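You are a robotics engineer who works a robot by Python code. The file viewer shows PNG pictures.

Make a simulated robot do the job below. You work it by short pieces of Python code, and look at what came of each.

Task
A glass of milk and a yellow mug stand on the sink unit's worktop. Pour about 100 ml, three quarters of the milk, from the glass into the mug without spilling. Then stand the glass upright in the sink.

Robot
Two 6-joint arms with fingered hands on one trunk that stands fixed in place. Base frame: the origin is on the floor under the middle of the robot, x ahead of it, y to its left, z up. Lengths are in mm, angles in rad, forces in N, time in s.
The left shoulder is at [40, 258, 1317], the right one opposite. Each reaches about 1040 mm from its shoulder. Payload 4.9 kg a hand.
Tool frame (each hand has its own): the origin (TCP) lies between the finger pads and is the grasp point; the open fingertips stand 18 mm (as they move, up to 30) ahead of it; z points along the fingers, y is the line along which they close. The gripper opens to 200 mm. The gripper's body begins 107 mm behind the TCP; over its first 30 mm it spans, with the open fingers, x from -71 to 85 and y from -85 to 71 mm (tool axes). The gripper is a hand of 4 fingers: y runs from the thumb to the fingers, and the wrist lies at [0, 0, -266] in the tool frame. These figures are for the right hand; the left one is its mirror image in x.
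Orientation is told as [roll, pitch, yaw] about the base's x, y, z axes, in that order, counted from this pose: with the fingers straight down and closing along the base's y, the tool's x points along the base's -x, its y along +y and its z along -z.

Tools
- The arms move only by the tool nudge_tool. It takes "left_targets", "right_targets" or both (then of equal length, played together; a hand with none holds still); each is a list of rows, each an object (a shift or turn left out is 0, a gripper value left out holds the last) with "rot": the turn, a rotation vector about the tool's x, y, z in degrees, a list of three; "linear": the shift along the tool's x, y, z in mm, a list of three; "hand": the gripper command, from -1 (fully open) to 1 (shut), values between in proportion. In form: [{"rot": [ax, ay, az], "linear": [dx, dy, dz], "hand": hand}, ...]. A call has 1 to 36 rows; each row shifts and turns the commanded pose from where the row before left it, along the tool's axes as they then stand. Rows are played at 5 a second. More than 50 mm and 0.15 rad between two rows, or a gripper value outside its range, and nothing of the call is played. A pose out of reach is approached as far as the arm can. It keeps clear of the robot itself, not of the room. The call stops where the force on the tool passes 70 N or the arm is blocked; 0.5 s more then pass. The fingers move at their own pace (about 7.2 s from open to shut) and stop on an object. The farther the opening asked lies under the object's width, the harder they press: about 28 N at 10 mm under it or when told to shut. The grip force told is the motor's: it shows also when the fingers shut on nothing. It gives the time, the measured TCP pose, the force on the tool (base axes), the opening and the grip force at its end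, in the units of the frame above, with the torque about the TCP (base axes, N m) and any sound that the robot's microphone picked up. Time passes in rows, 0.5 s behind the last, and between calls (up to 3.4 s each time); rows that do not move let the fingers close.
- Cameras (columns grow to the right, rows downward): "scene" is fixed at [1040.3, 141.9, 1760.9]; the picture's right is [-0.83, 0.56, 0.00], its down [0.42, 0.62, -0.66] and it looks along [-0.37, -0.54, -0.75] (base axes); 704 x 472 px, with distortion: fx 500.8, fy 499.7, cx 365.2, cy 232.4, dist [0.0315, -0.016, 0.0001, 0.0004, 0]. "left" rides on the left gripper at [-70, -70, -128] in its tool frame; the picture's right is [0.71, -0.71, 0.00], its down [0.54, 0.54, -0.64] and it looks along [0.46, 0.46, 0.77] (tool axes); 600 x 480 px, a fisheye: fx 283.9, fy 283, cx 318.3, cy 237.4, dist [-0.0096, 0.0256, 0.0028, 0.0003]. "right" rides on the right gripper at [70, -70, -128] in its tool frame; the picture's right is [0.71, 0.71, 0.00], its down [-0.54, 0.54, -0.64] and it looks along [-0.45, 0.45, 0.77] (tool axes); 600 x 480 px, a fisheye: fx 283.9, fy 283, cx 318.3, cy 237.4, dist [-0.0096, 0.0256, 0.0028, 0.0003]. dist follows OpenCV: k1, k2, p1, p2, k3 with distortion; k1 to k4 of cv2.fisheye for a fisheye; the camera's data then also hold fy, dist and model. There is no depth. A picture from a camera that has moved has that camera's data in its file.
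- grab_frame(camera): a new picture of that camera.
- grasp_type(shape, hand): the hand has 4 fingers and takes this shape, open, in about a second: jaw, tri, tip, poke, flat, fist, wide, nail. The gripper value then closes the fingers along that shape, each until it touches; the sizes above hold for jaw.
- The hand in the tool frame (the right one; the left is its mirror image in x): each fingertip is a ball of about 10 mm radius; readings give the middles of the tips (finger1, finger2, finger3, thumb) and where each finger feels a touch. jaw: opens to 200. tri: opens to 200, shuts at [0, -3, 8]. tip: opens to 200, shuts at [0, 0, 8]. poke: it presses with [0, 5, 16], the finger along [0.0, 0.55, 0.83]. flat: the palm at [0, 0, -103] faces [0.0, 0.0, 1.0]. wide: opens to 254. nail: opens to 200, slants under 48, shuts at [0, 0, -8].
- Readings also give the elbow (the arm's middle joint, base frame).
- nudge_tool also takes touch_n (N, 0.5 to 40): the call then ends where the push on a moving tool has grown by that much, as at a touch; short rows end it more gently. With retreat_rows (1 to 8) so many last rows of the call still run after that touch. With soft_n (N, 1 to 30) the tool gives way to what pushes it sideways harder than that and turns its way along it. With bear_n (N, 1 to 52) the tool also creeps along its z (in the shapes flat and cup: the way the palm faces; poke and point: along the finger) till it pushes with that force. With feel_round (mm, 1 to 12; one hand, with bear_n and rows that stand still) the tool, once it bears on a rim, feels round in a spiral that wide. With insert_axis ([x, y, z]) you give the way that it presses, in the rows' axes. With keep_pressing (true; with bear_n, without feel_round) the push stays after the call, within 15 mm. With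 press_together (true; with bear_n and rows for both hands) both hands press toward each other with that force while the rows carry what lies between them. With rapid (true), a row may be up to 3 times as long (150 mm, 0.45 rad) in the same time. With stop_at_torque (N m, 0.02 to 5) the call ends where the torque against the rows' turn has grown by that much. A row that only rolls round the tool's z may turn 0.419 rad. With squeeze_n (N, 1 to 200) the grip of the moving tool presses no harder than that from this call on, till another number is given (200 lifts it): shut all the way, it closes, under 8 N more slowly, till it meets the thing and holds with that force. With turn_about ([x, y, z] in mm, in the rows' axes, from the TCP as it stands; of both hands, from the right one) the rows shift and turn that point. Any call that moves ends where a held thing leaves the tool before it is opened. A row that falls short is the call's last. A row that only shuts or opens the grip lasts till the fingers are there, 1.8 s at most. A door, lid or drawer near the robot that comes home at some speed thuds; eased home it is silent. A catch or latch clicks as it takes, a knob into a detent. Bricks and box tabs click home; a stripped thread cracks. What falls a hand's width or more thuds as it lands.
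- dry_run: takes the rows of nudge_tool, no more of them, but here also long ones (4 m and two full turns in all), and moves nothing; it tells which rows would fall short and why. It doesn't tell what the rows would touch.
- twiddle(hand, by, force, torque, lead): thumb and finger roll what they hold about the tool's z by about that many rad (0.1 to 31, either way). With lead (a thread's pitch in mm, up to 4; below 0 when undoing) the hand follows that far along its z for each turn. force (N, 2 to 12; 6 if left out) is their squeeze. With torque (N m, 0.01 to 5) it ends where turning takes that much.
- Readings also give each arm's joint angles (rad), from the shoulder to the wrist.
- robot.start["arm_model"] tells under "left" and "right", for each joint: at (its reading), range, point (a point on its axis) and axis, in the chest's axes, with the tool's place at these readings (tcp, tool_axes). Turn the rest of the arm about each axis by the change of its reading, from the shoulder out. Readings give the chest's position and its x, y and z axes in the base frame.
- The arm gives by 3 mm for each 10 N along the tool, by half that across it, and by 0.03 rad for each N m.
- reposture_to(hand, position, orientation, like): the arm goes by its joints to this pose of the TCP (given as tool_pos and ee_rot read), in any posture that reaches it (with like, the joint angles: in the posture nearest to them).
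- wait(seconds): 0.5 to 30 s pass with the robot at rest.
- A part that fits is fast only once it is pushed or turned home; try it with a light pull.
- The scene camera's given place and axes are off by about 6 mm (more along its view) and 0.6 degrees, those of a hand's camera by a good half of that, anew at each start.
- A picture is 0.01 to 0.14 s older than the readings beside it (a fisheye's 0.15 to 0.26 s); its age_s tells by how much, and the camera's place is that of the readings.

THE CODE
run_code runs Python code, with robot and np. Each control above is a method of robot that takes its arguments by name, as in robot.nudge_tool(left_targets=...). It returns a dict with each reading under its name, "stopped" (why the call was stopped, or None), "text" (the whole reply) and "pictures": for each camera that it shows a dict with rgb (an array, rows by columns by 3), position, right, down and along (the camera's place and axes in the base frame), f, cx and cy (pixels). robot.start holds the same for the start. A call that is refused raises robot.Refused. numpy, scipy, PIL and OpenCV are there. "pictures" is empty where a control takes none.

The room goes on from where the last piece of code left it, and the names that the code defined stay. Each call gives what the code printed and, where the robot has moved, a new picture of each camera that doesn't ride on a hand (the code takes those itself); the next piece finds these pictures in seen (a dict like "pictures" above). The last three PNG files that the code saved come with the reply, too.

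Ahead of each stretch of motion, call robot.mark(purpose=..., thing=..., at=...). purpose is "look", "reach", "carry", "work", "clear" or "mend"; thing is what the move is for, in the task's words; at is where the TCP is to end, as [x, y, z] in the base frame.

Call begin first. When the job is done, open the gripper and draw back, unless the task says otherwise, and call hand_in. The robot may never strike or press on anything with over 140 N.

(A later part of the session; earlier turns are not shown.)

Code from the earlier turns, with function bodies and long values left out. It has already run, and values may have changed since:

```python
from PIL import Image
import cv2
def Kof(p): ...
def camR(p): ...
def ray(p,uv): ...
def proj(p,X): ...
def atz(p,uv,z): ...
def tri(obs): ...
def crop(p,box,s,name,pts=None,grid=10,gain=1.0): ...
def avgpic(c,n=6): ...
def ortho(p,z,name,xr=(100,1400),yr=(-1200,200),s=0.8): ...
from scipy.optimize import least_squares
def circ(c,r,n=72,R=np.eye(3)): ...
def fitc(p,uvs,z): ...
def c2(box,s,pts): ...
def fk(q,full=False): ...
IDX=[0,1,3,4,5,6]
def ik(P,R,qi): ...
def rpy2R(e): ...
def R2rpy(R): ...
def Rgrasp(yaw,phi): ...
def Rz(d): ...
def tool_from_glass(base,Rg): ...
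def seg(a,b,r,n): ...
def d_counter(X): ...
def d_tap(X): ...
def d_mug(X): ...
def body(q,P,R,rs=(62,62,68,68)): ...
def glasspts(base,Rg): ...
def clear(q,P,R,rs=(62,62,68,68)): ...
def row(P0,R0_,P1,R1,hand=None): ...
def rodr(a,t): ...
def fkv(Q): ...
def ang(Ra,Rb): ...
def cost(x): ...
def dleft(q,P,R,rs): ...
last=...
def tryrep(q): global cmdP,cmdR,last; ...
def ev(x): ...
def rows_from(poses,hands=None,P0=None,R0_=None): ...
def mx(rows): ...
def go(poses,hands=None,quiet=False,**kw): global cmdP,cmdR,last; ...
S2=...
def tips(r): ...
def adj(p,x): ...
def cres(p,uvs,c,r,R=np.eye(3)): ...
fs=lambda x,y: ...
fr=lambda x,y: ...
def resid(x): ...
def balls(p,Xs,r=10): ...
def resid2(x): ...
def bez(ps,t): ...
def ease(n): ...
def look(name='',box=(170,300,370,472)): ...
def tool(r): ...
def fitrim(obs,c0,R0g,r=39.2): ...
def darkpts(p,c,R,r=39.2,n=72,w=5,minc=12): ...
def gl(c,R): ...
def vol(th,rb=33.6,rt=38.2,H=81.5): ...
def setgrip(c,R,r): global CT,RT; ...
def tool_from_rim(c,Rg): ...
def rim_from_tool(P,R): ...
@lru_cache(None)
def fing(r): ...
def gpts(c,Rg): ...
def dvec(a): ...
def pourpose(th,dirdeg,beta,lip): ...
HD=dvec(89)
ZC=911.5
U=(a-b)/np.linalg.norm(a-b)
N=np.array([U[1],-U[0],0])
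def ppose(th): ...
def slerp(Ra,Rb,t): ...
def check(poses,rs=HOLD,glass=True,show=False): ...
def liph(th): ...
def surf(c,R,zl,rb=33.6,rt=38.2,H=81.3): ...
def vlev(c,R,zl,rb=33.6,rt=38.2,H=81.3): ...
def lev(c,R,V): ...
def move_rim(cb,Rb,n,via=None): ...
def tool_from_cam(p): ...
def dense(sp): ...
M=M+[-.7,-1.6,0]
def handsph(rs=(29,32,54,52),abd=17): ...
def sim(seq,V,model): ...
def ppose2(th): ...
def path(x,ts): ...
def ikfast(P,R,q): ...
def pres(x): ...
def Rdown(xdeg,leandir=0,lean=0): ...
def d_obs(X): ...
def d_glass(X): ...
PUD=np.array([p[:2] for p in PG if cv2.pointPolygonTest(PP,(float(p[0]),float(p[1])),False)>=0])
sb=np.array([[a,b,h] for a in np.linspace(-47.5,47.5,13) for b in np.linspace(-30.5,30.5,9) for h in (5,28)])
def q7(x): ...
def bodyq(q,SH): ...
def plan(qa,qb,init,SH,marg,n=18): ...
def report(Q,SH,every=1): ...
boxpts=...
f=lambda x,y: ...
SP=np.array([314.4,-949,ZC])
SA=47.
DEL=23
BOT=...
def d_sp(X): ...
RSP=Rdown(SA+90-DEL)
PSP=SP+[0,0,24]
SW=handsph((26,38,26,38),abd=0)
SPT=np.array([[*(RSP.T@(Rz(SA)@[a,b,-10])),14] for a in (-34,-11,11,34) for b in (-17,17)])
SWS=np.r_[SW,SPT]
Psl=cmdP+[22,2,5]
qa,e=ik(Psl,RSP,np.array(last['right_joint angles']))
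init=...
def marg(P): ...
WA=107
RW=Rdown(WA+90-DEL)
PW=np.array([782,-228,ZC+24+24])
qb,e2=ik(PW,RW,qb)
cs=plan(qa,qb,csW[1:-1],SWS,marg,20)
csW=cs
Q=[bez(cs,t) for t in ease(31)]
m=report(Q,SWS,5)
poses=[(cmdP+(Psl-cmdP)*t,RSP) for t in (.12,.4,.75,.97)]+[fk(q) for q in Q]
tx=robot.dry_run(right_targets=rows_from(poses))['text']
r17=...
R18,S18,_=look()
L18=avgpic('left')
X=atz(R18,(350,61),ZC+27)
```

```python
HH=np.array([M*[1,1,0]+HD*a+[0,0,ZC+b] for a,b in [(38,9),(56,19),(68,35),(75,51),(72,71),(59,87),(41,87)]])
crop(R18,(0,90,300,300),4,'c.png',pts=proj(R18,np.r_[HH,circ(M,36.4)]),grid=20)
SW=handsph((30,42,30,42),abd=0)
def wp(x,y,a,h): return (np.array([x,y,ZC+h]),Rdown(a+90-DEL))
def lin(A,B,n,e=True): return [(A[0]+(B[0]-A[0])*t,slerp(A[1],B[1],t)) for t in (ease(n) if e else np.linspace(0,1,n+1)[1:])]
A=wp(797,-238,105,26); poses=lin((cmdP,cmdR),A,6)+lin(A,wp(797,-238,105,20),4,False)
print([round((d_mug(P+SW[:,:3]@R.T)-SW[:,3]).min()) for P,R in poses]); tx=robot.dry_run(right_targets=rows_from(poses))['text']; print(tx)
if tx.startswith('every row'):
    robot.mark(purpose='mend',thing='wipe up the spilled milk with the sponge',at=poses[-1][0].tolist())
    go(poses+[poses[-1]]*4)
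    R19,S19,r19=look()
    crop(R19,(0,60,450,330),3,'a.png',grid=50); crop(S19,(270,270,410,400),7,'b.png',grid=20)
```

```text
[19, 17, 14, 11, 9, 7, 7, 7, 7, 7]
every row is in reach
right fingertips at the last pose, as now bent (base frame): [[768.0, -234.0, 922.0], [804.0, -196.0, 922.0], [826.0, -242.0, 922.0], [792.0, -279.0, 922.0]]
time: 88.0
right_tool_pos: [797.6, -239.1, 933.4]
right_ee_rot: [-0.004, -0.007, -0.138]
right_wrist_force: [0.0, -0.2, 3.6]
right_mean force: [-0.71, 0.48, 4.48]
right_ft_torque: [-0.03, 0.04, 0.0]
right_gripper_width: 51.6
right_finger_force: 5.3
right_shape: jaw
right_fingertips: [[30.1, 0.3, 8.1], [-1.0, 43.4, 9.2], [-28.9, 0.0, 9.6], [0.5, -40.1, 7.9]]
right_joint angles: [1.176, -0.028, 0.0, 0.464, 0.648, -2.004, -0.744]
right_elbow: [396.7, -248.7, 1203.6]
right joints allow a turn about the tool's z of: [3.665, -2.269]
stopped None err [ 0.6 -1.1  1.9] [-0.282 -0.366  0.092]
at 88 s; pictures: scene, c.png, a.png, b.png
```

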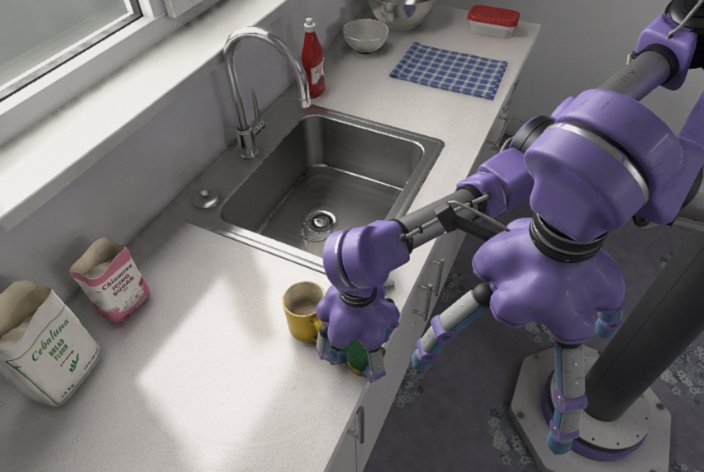

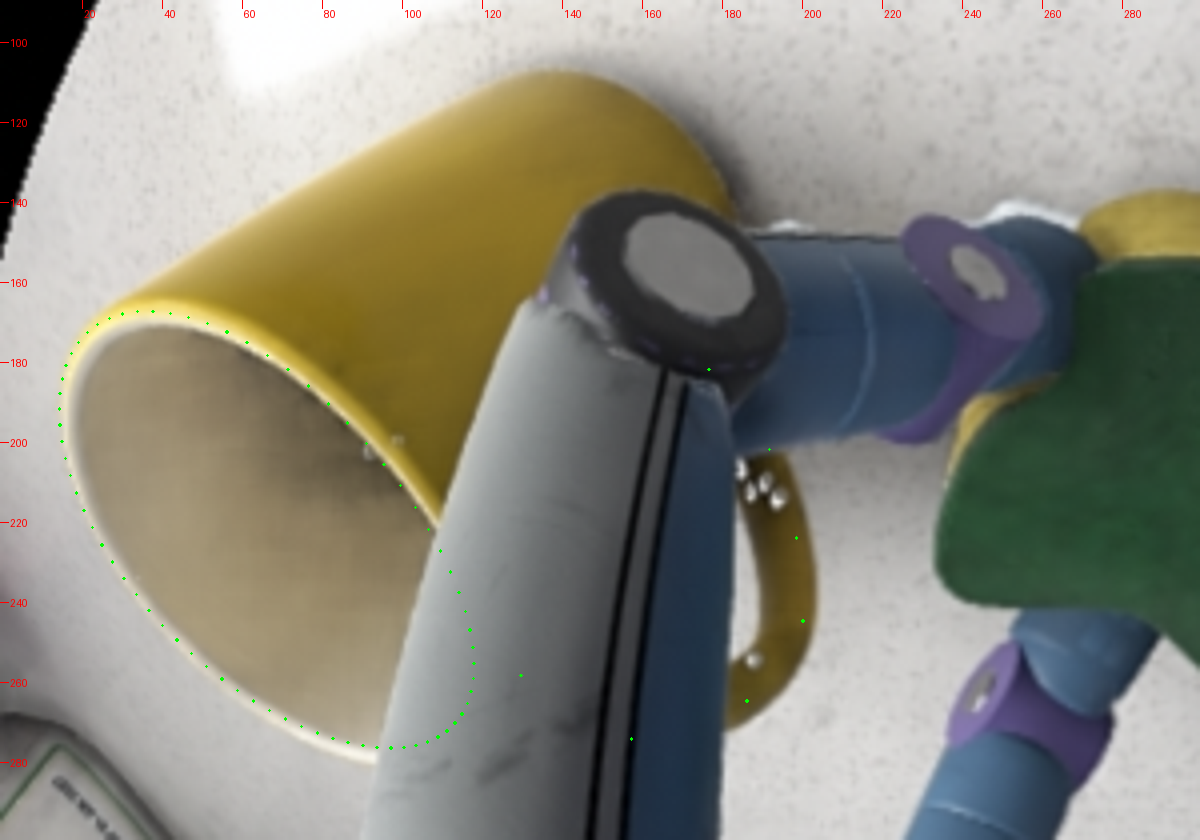

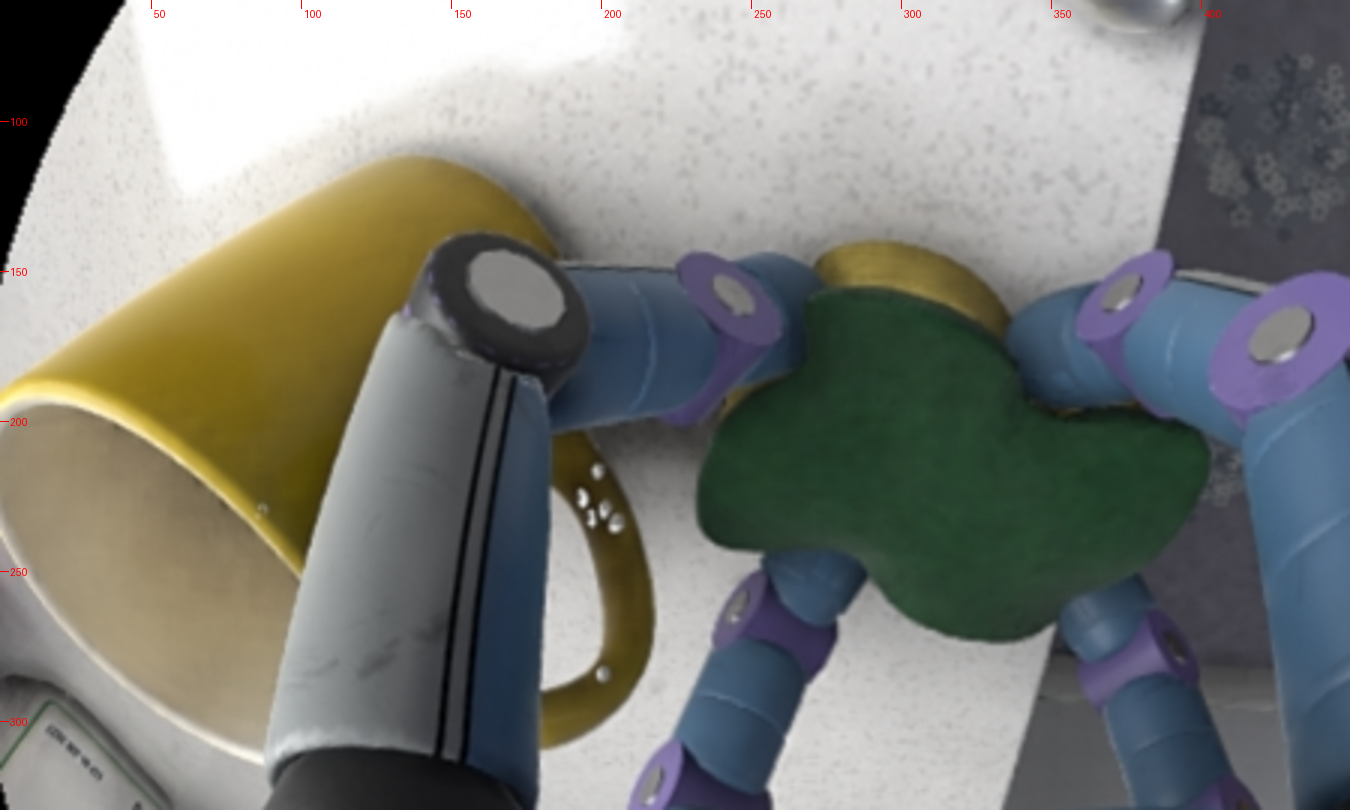

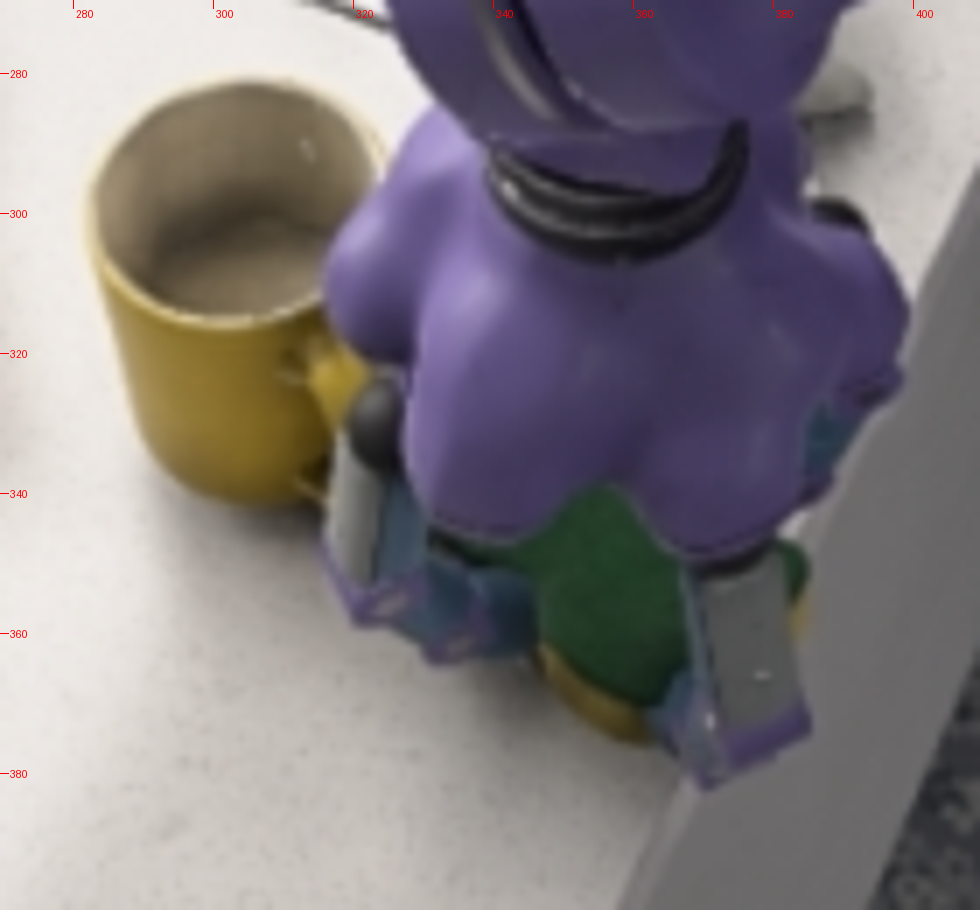

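```python
B=wp(791,-247,109,20); C=wp(779,-253,116,20); D=wp(748,-236,112,80)
poses=lin((cmdP,cmdR),B,5)+[B]*2+lin(B,C,5)+[C]*3+[(bez([C[0],C[0]+[-12,10,25],D[0]],t),slerp(C[1],D[1],t)) for t in ease(8)]
print([round((d_mug(P+SW[:,:3]@R.T)-SW[:,3]).min()) for P,R in poses]); tx=robot.dry_run(right_targets=rows_from(poses))['text']; print(tx)
if tx.startswith('every row'):
    robot.mark(purpose='mend',thing='wipe up the spilled milk with the sponge',at=poses[-1][0].tolist())
    go(poses)
    R20,S20,r20=look()
    crop(R20,(0,0,450,330),3,'a.png',grid=50); crop(S20,(270,220,430,400),6,'b.png',grid=20)
```

```text
[7, 6, 5, 4, 4, 4, 4, 4, 4, 4, 4, 4, 4, 4, 4, 5, 6, 10, 17, 25, 34, 40, 42]
every row is in reach
right fingertips at the last pose, as now bent (base frame): [[718.0, -236.0, 983.0], [750.0, -194.0, 982.0], [776.0, -237.0, 982.0], [747.0, -277.0, 982.0]]
time: 93.1
right_tool_pos: [746.5, -235.7, 991.0]
right_ee_rot: [-0.004, -0.001, -0.016]
right_wrist_force: [-0.3, 0.3, 0.0]
right_ft_torque: [0.0, 0.02, 0.05]
right_gripper_width: 50.2
right_finger_force: 2.8
right_shape: jaw
right_fingertips: [[29.5, 0.0, 8.4], [-1.2, 44.4, 8.9], [-29.6, 0.9, 10.4], [0.2, -41.2, 9.3]]
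right_joint angles: [0.976, -0.037, 0.0, 0.988, 1.016, -2.571, -0.496]
right_elbow: [368.2, -246.0, 1136.1]
right joints allow a turn about the tool's z of: [3.491, -2.443]
stopped None err [-1.5  0.3 -0.5] [-0.23  -0.053  0.083]
at 93 s; pictures: scene, a.png, b.png
```

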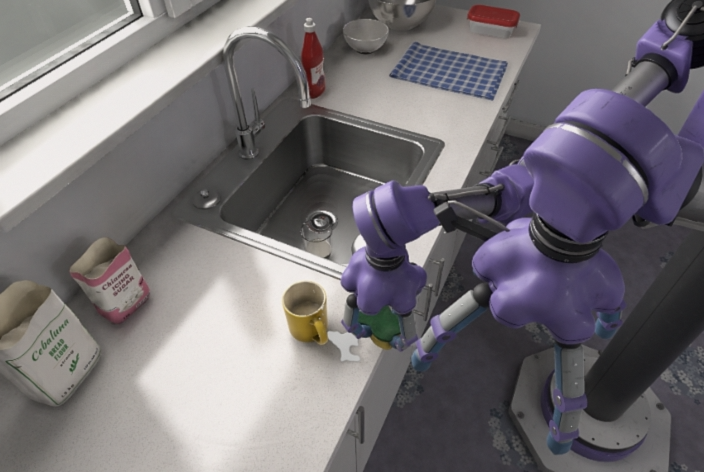

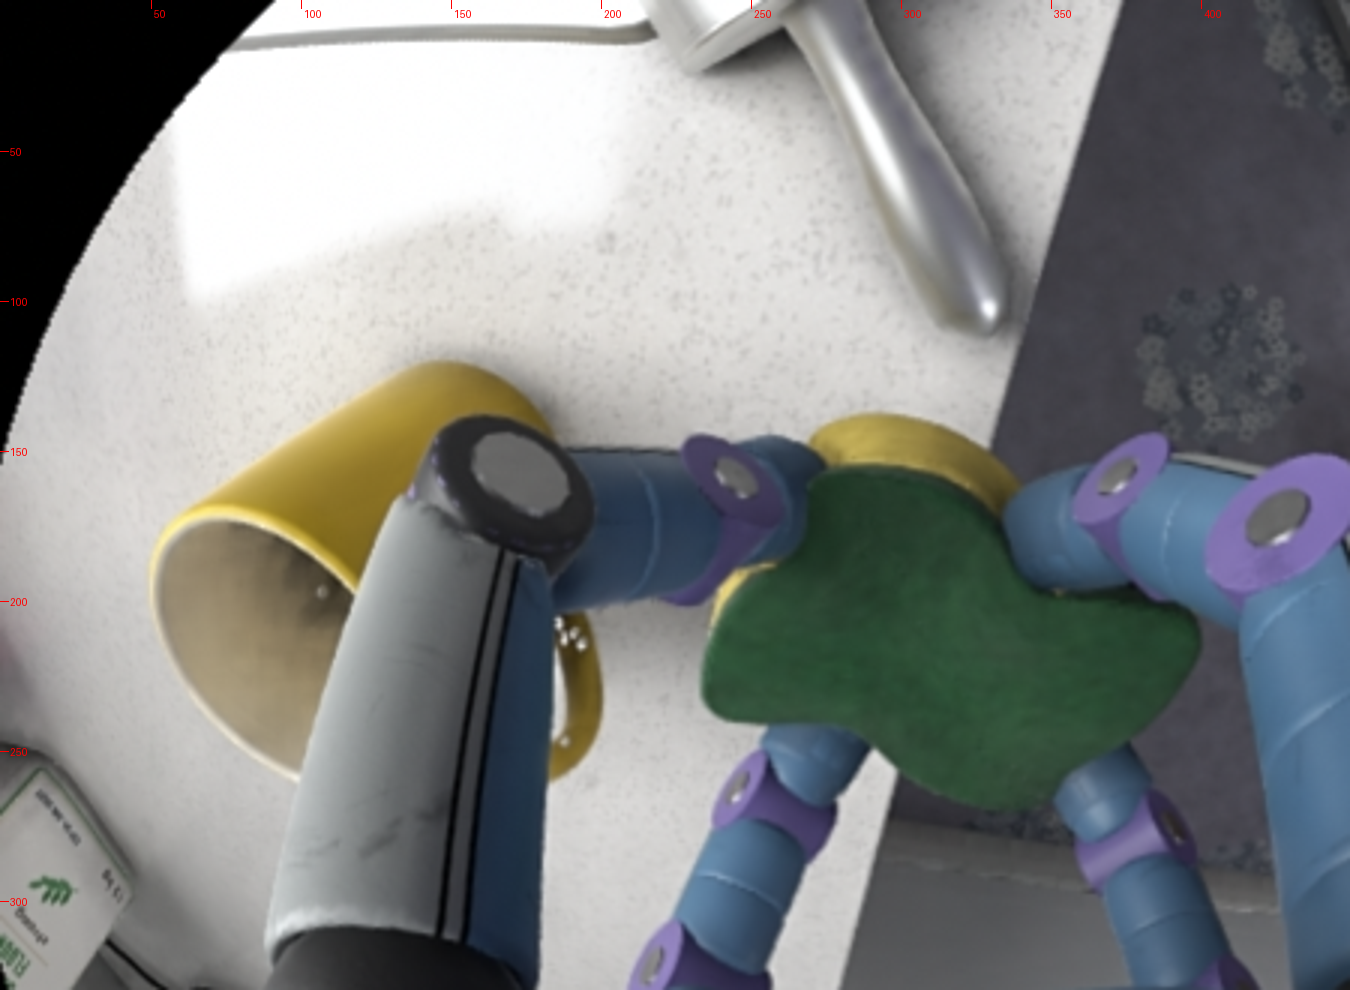

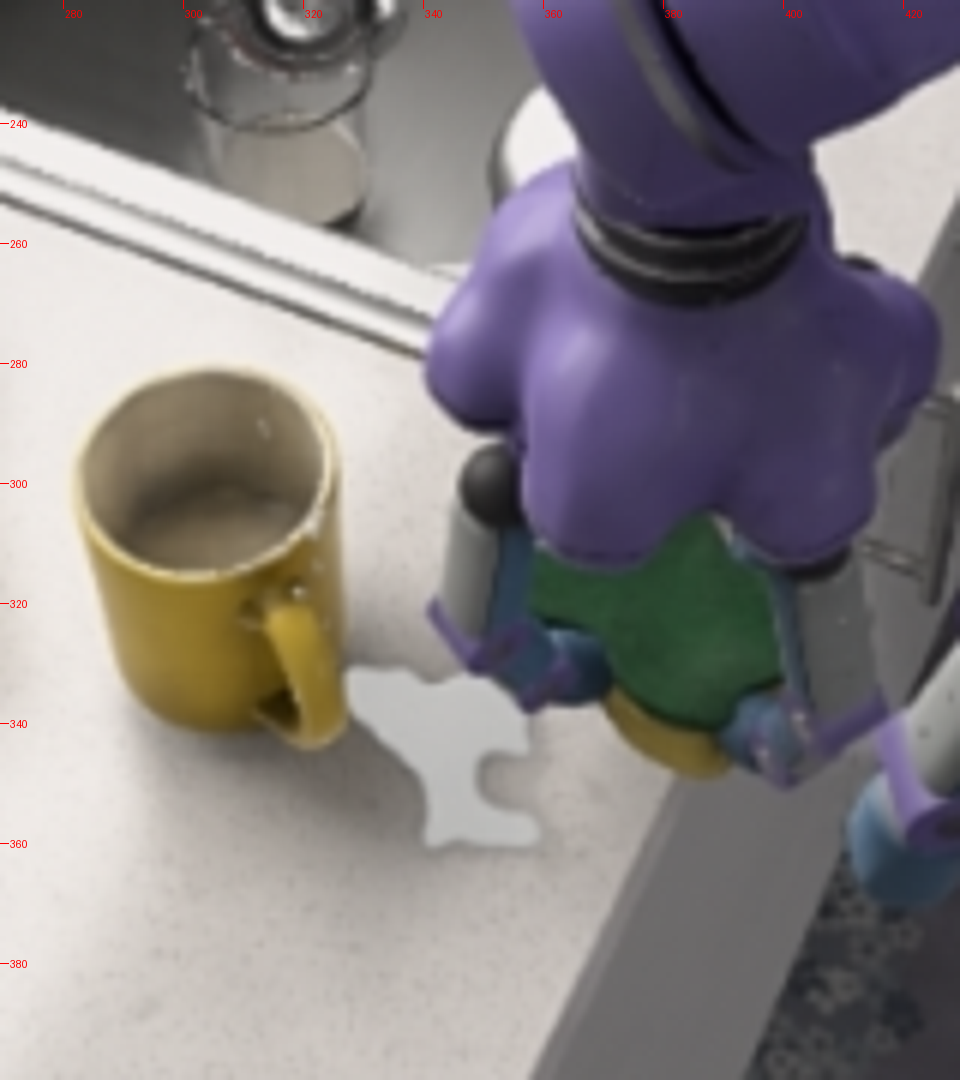

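```python
pud=c2((270,220),6,[(345,672),(400,668),(430,683),(490,678),(528,712),(528,752),(485,755),(478,790),(505,810),(538,822),(535,845),(428,846),(425,785),(385,745),(350,705)])
PP=np.array([atz(S20,uv,ZC) for uv in pud])[:,:2].astype(np.float32); print(PP.round().tolist(),cv2.contourArea(PP))
SW2=handsph((48,54,48,54),abd=0)
A=wp(787,-243,110,20)
poses=[(bez([cmdP,A[0]+[-10,8,35],A[0]],t),slerp(cmdR,A[1],t)) for t in ease(9)]
print([round((d_mug(P+SW2[:,:3]@R.T)-SW2[:,3]).min()) for P,R in poses]); tx=robot.dry_run(right_targets=rows_from(poses))['text']; print(tx)
if tx.startswith('every row'):
    robot.mark(purpose='mend',thing='wipe up the spilled milk with the sponge',at=poses[-1][0].tolist())
    go(poses+[poses[-1]]*14,[.5]*9+[.45,.4,.35,.3,.25,.22]+[.22]*8)
    R21,S21,r21=look()
    crop(R21,(0,0,450,330),3,'a.png',grid=50); crop(S21,(270,220,430,400),6,'b.png',grid=20)
```

```text
[[819.0, -313.0], [804.0, -305.0], [799.0, -295.0], [782.0, -285.0], [779.0, -268.0], [787.0, -256.0], [799.0, -263.0], [807.0, -254.0], [804.0, -244.0], [798.0, -235.0], [803.0, -229.0], [830.0, -247.0], [820.0, -265.0], [823.0, -284.0], [824.0, -302.0]] 2192.3712471481413
[31, 28, 22, 16, 13, 13, 9, 7, 6]
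every row is in reach
right fingertips at the last pose, as now bent (base frame): [[757.0, -242.0, 922.0], [790.0, -200.0, 922.0], [817.0, -245.0, 921.0], [785.0, -285.0, 922.0]]
time: 99.4
right_tool_pos: [786.1, -243.7, 932.6]
right_ee_rot: [-0.005, -0.004, -0.046]
right_wrist_force: [-0.8, 0.2, 1.4]
right_mean force: [-0.15, 0.18, 1.55]
right_ft_torque: [0.02, 0.01, 0.0]
right_gripper_width: 74.8
right_finger_force: 0.6
right_shape: jaw
right_fingertips: [[44.4, 0.0, 7.7], [-0.5, 52.0, 8.6], [-44.5, 0.2, 7.6], [-0.6, -47.4, 9.0]]
right_joint angles: [1.101, -0.023, 0.0, 0.604, 0.703, -2.103, -0.789]
right_elbow: [389.2, -253.1, 1177.3]
right joints allow a turn about the tool's z of: [3.665, -2.094]
stopped None err [-0.9 -0.7  1.1] [-0.297 -0.215  0.364]
at 99 s; pictures: scene, a.png, b.png
```

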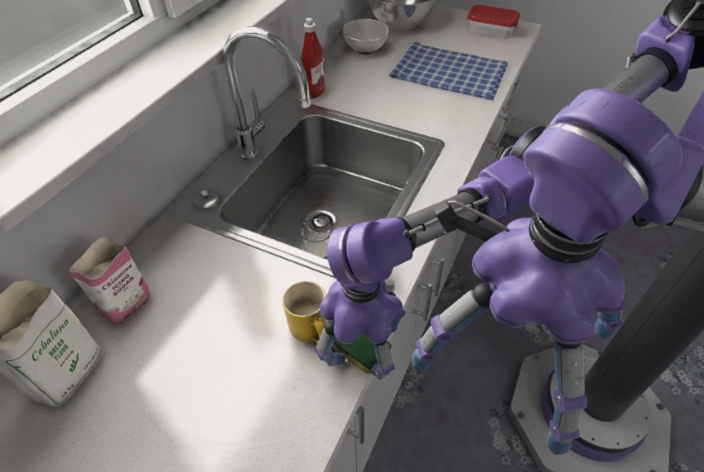

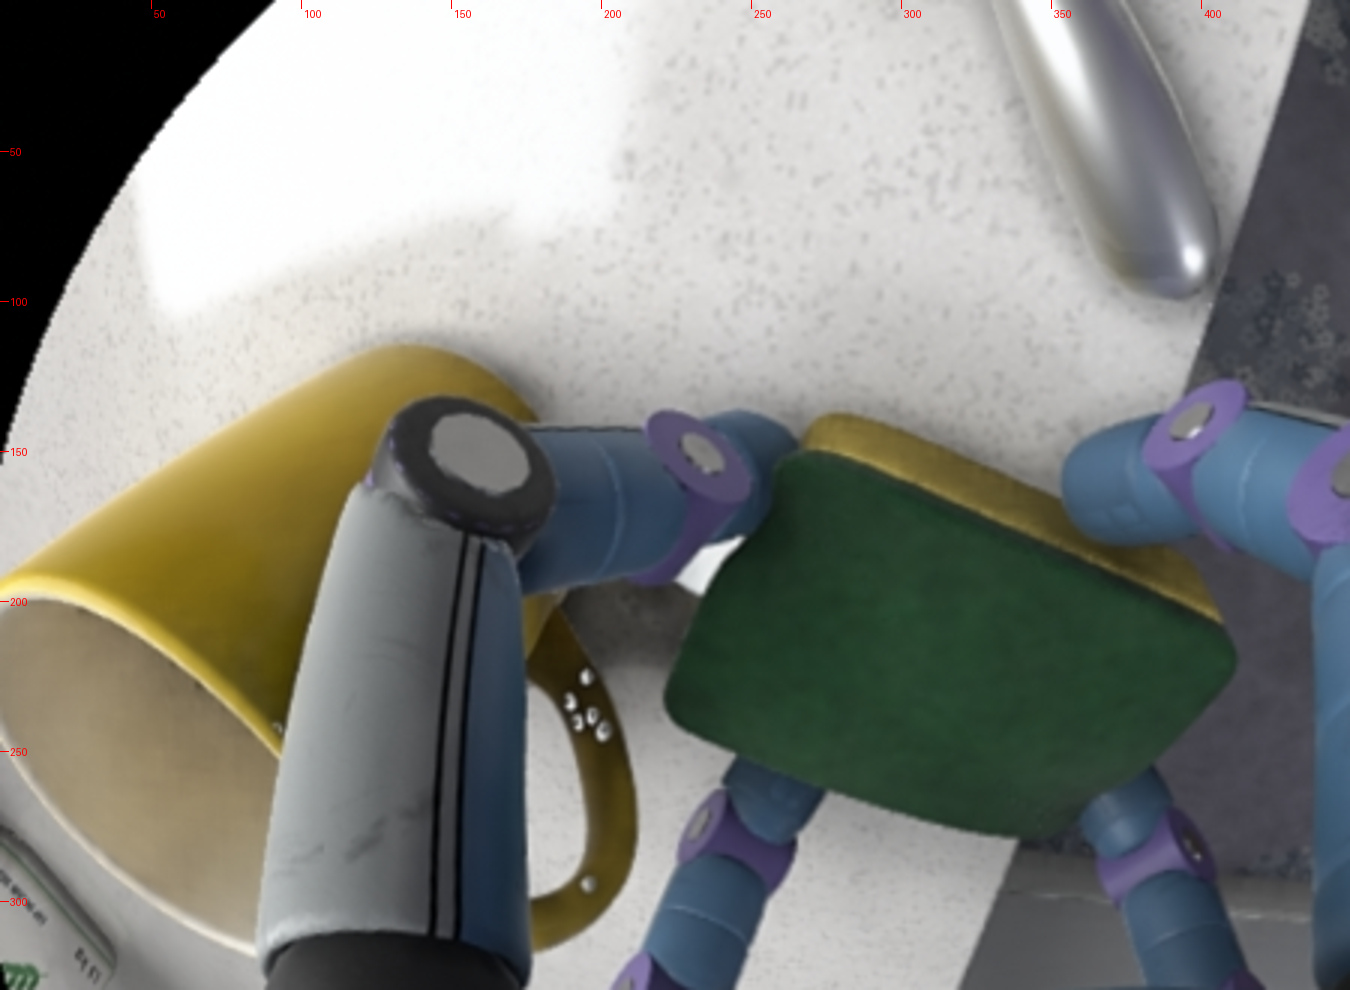

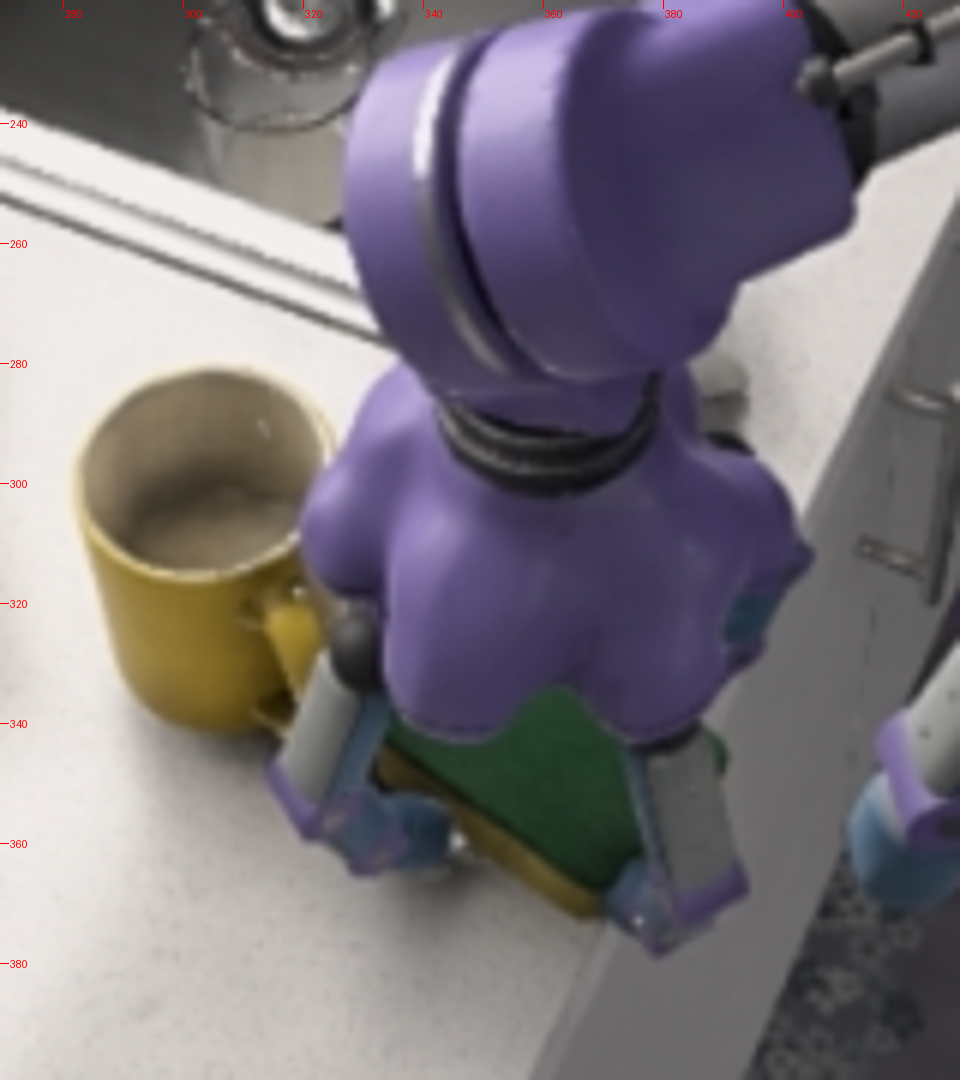

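```python
robot.mark(purpose='mend',thing='wipe up the spilled milk with the sponge',at=D[0].tolist())
r=robot.wait(seconds=3)
Rw,Sw,_=look()
B=wp(797,-240,106,19); D=wp(748,-240,112,70)
poses=lin((cmdP,cmdR),B,6)+[B]*6+[(bez([B[0],B[0]+[-10,8,25],D[0]],t),slerp(B[1],D[1],t)) for t in ease(9)]
SW2=handsph((42,50,42,48),abd=0)
print([round((d_mug(P+SW2[:,:3]@R.T)-SW2[:,3]).min()) for P,R in poses])
go(poses,[.22]*6+[.26,.3,.34]+[.34]*12)
R22,S22,r22=look()
crop(Rw,(150,100,350,270),4,'a.png',grid=50); crop(S22,(270,220,430,400),6,'b.png',grid=20);crop(R22,(0,0,450,330),3,'c.png',grid=50)
```

```text
[7, 6, 6, 5, 4, 4, 4, 4, 4, 4, 4, 4, 5, 7, 10, 13, 14, 17, 23, 28, 30]
time: 107.1
right_tool_pos: [746.4, -241.1, 980.8]
right_ee_rot: [-0.004, -0.004, -0.019]
right_wrist_force: [-0.3, 0.2, 0.4]
right_ft_torque: [-0.02, -0.02, -0.01]
right_gripper_width: 65.4
right_finger_force: 0.4
right_shape: jaw
right_fingertips: [[42.0, 0.1, 9.4], [0.0, 47.7, 9.2], [-40.3, -0.2, 8.1], [0.0, -44.9, 9.8]]
right_joint angles: [0.962, -0.03, 0.0, 0.986, 0.99, -2.534, -0.524]
right_elbow: [365.2, -248.2, 1128.2]
right joints allow a turn about the tool's z of: [3.491, -2.443]
stopped None err [-1.6 -1.1 -0.7] [-0.233 -0.225 -0.089]
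at 107 s; pictures: scene, a.png, b.png, c.png
```

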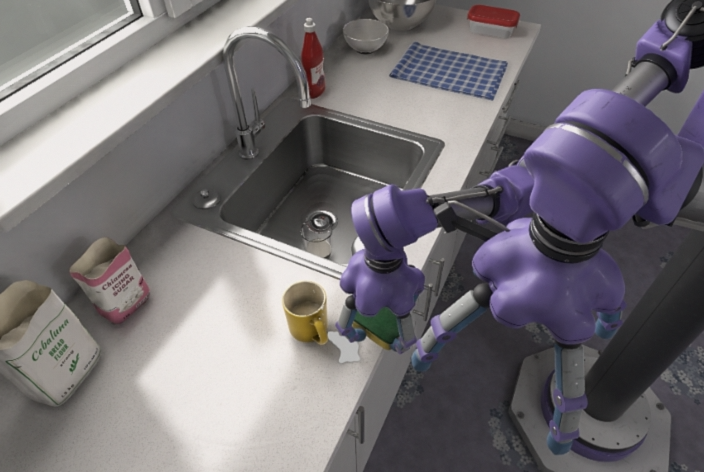

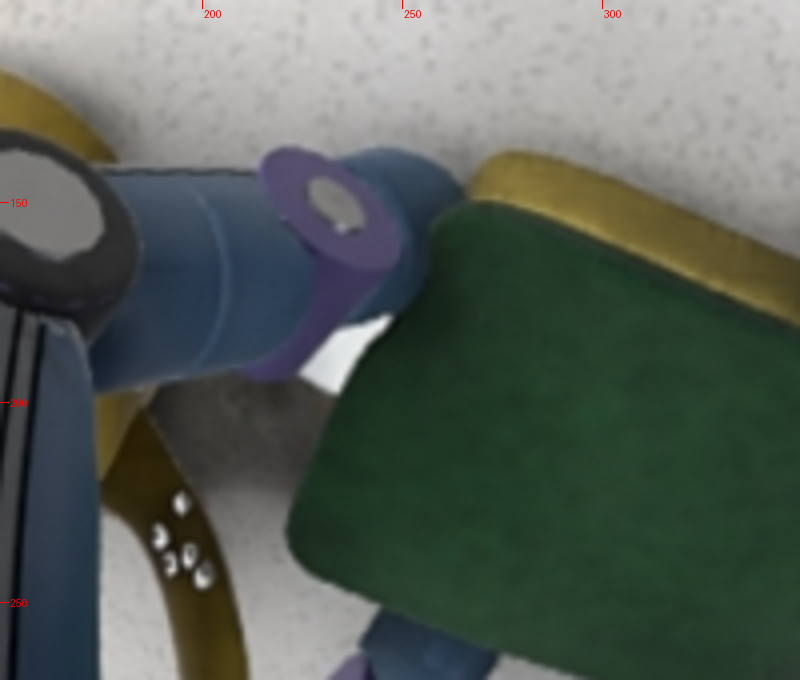

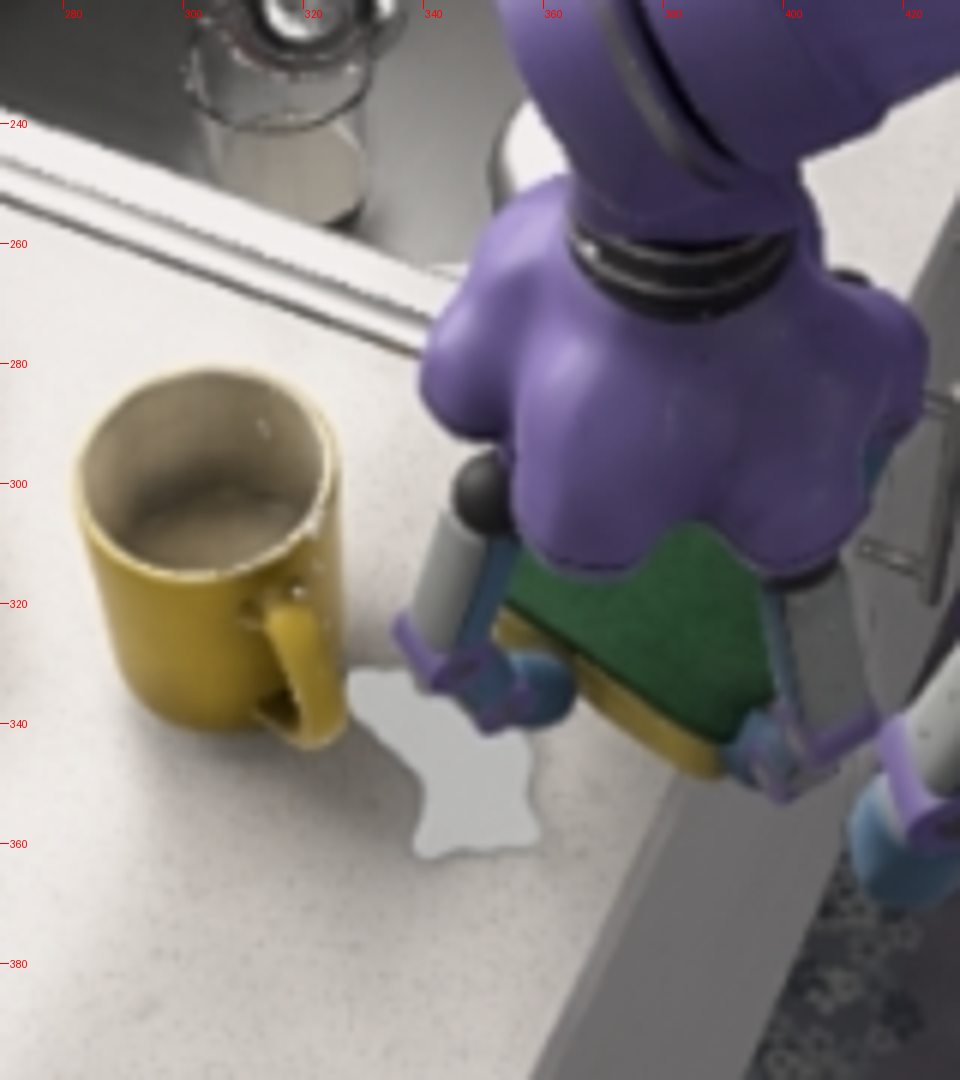

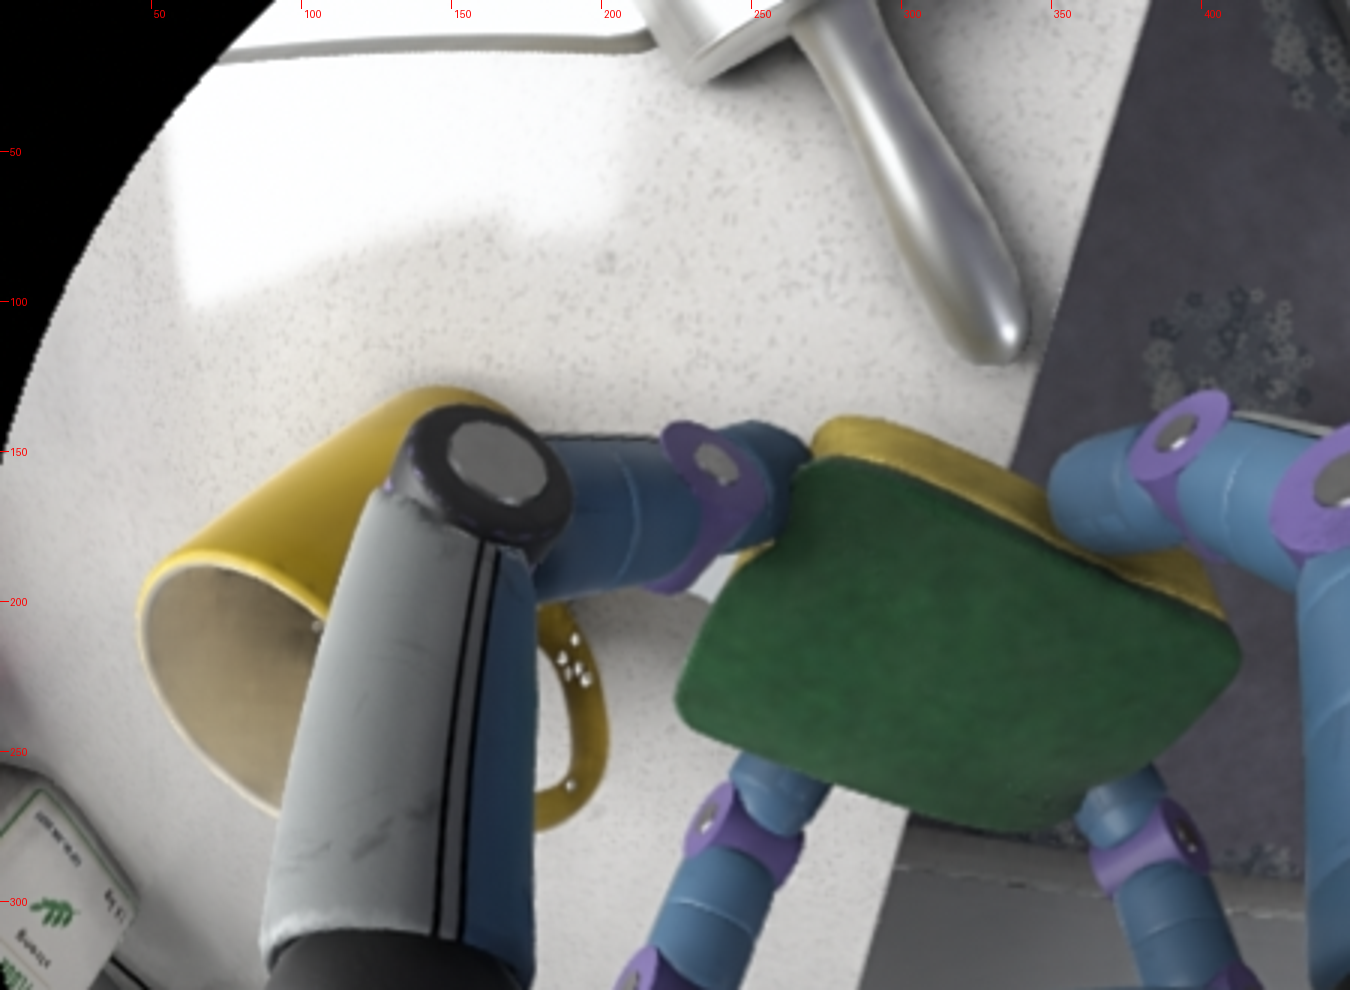

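```python
Pc,Rc=tool_from_cam(R22)
T=np.array([atz(R22,uv,Pc[2]+6) for uv in c2((0,0),3,[(900,475),(1200,615),(700,735),(900,805)])]); print(T-Pc,np.degrees(np.arctan2(*(T[1]-T[0])[[1,0]])),np.degrees(np.arctan2(*(T[3]-T[2])[[1,0]])))
print('handle end',tri([(R22,(330,109)),(R21,(388,83)),(R18,(343,58))]))
print('base',[atz(R22,(278,3),ZC+h) for h in (15,25)])
SCO2=np.array(seg([703,-268,ZC+10],[682,-340,ZC+22],10,8)+seg([673,-370,ZC+25],[655,-430,ZC+35],36,4)); OBS=np.r_[BOT,SCO2]
qa,_=ik(cmdP,cmdR,np.array(last['right_joint angles'])); Pb=PSP+[3,3,14]; qb,e=ik(Pb,RSP,[.18,1.3,0,.7,1.85,-1.8,-.7]); Pa=cmdP.copy(); print(qb,e)
def marg(P):
    da=np.linalg.norm(P-Pa); db=np.linalg.norm(P-Pb)
    return [(d_counter,min(40,10+.4*db),1),(d_tap,50,1.5),(d_obs,min(30,22+.3*db),2),(d_mug,min(50,30+.3*da),1)]
def plan(qa,qb,init,SH,marg,n=18):
    def f(x):
        cs=[qa]+[q7(v) for v in x.reshape(-1,6)]+[qb]; o=[]; Pp,Rp=fk(qa); qp=qa
        for t in ease(n):
            q=bez(cs,t); P,R,X,rad=bodyq(q,SH)
            o+=[w*max(0,mm-(fn(X)-rad).min()) for fn,mm,w in marg(P)]+[400*max(0,q[1]-1.36),200*max(0,-2.62-q[5]),200*max(0,.42-q[3])]
            o+=list(.15*(P-Pp))+[20*ang(R,Rp)]+list(10*(q-qp)); Pp,Rp,qp=P,R,q
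        return np.array(o)
    s=least_squares(f,np.concatenate([q[IDX] for q in init]),diff_step=1e-3,max_nfev=25)
    return [qa]+[q7(v) for v in s.x.reshape(-1,6)]+[qb]
cs=plan(qa,qb,csW[1:-1][::-1],SWS,marg,22); Q=[bez(cs,t) for t in ease(31)]; m=report(Q,SWS,2)
poses=[fk(q) for q in Q[:-1]]+[(Pb+(PSP-[0,0,2]-Pb)*t,RSP) for t in (.1,.4,.7,.9,1)]; tx=robot.dry_run(right_targets=rows_from(poses))['text']; print(tx,mx(rows_from(poses)))
```

```text
[[-24.53  -32.07    6.   ]
 [-42.439  23.761   6.   ]
 [ 44.959 -24.155   6.   ]
 [ 31.167  18.006   6.   ]] 107.78501747143696 108.11483355010718
handle end (array([ 705.388, -267.723,  921.577]), [1.3, 0.5, 0.8])
base [array([ 675.911, -338.829,  926.5  ]), array([ 675.904, -337.001,  936.5  ])]
[ 0.158  1.364  0.     0.684  1.895 -1.831 -0.706] 8.163060238150664e-07
[ 748. -241.  983.] [ 0.96 -0.03  0.    1.    0.98 -2.54 -0.53] [44, 384, 323, 38, 38]
[ 741. -253.  995.] [ 0.89 -0.04  0.    1.15  0.94 -2.56 -0.52] [55, 378, 320, 43, 42]
[ 720. -281. 1012.] [ 0.77 -0.03  0.    1.4   0.9  -2.6  -0.49] [65, 359, 304, 46, 45]
[ 683. -321. 1022.] [ 0.63  0.03  0.    1.66  0.9  -2.62 -0.43] [72, 314, 276, 32, 77]
[ 642. -366. 1023.] [ 0.49  0.15  0.    1.86  0.98 -2.61 -0.34] [71, 271, 246, 30, 119]
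[ 603. -408. 1019.] [ 0.37  0.34  0.    1.99  1.12 -2.57 -0.22] [65, 238, 223, 30, 165]
[ 569. -450. 1014.] [ 0.27  0.56  0.    2.06  1.27 -2.5  -0.09] [61, 214, 210, 36, 204]
[ 540. -495. 1016.] [ 0.2   0.8   0.    2.08  1.4  -2.43  0.03] [62, 193, 206, 64, 237]
[ 519. -545. 1027.] [ 0.14  1.    0.    2.07  1.48 -2.35  0.1 ] [71, 150, 203, 100, 265]
[ 506. -601. 1039.] [ 0.1   1.17  0.    2.01  1.51 -2.27  0.11] [89, 102, 202, 134, 295]
[ 496. -669. 1045.] [ 0.09  1.27  0.    1.87  1.52 -2.19  0.03] [122, 52, 207, 177, 335]
[ 477. -750. 1036.] [ 0.09  1.33  0.    1.66  1.55 -2.11 -0.11] [123, 58, 224, 219, 400]
[ 437. -832. 1011.] [ 0.1   1.36  0.    1.36  1.63 -2.02 -0.3 ] [67, 77, 260, 130, 486]
[ 383. -896.  981.] [ 0.13  1.37  0.    1.04  1.74 -1.93 -0.5 ] [36, 153, 314, 56, 575]
[ 337. -934.  958.] [ 0.15  1.37  0.    0.79  1.85 -1.86 -0.65] [17, 245, 366, 26, 644]
[ 317. -946.  949.] [ 0.16  1.36  0.    0.68  1.89 -1.83 -0.71] [11, 283, 389, 30, 670]
min counter,tap,glass,obs,mug [ 11  43 201  26  38]
every row is in reach
right fingertips at the last pose, as now bent (base frame): [[299.0, -912.0, 923.0], [360.0, -931.0, 923.0], [333.0, -988.0, 924.0], [275.0, -969.0, 923.0]] (np.float64(47.7), np.float64(0.117))
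at 107 s; pictures: scene
```

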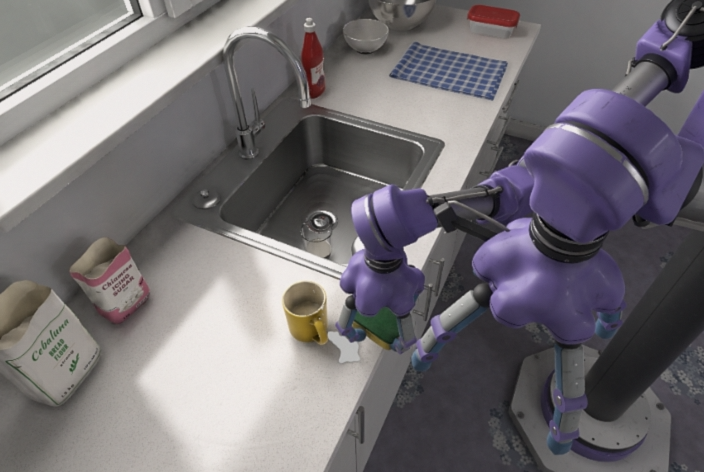

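```python
poses=[fk(q) for q in Q[:-1]]+[(Pb+(PSP-[0,0,3.5]-Pb)*t,RSP) for t in (.1,.35,.62,.85,.97,1)]
robot.mark(purpose='mend',thing='put the sponge back',at=poses[-1][0].tolist())
r=go(poses,0.46)
if not r['stopped']:
    go([poses[-1]]*6,-0.2)
R23,S23,r23=look()
crop(R23,(0,0,600,480),2,'a.png',grid=50,pts=proj(R23,boxpts(SP,SA))); crop(S23,(270,210,430,380),6,'b.png',grid=10)
```

```text
time: 114.8
right_tool_pos: [316.2, -951.3, 932.1]
right_ee_rot: [0.0, -0.001, -1.152]
right_wrist_force: [0.2, -0.4, 1.5]
right_ft_torque: [0.0, -0.02, 0.01]
right_gripper_width: 55.1
right_finger_force: 3.0
right_shape: jaw
right_fingertips: [[36.3, 2.2, 7.2], [-0.6, 42.8, 8.8], [-36.1, 0.0, 7.9], [-0.7, -39.5, 8.8]]
right_joint angles: [0.253, 1.309, 0.0, 0.62, 1.789, -1.827, -0.752]
right_elbow: [96.2, -619.6, 1231.8]
right joints allow a turn about the tool's z of: [3.665, -2.094]
stopped None err [ 1.8 -2.3  0.1] [-0.052 -0.023 -0.005]
time: 116.8
right_tool_pos: [315.8, -949.9, 931.3]
right_ee_rot: [0.0, -0.001, -1.152]
right_wrist_force: [-1.0, -0.3, 0.1]
right_mean force: [-0.05, 0.04, 0.56]
right_ft_torque: [0.01, -0.02, 0.01]
right_gripper_width: 120.1
right_finger_force: 0.0
right_shape: jaw
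right_fingertips: [[68.2, 0.4, 8.5], [-0.2, 69.6, 7.8], [-69.6, 0.2, 7.3], [0.2, -70.0, 9.0]]
right_joint angles: [0.251, 1.309, 0.0, 0.62, 1.787, -1.826, -0.752]
right_elbow: [96.2, -619.6, 1231.8]
right joints allow a turn about the tool's z of: [3.665, -2.094]
stopped None err [ 1.4 -0.9 -0.7] [-0.052 -0.023 -0.005]
at 117 s; pictures: scene, a.png, b.png
```

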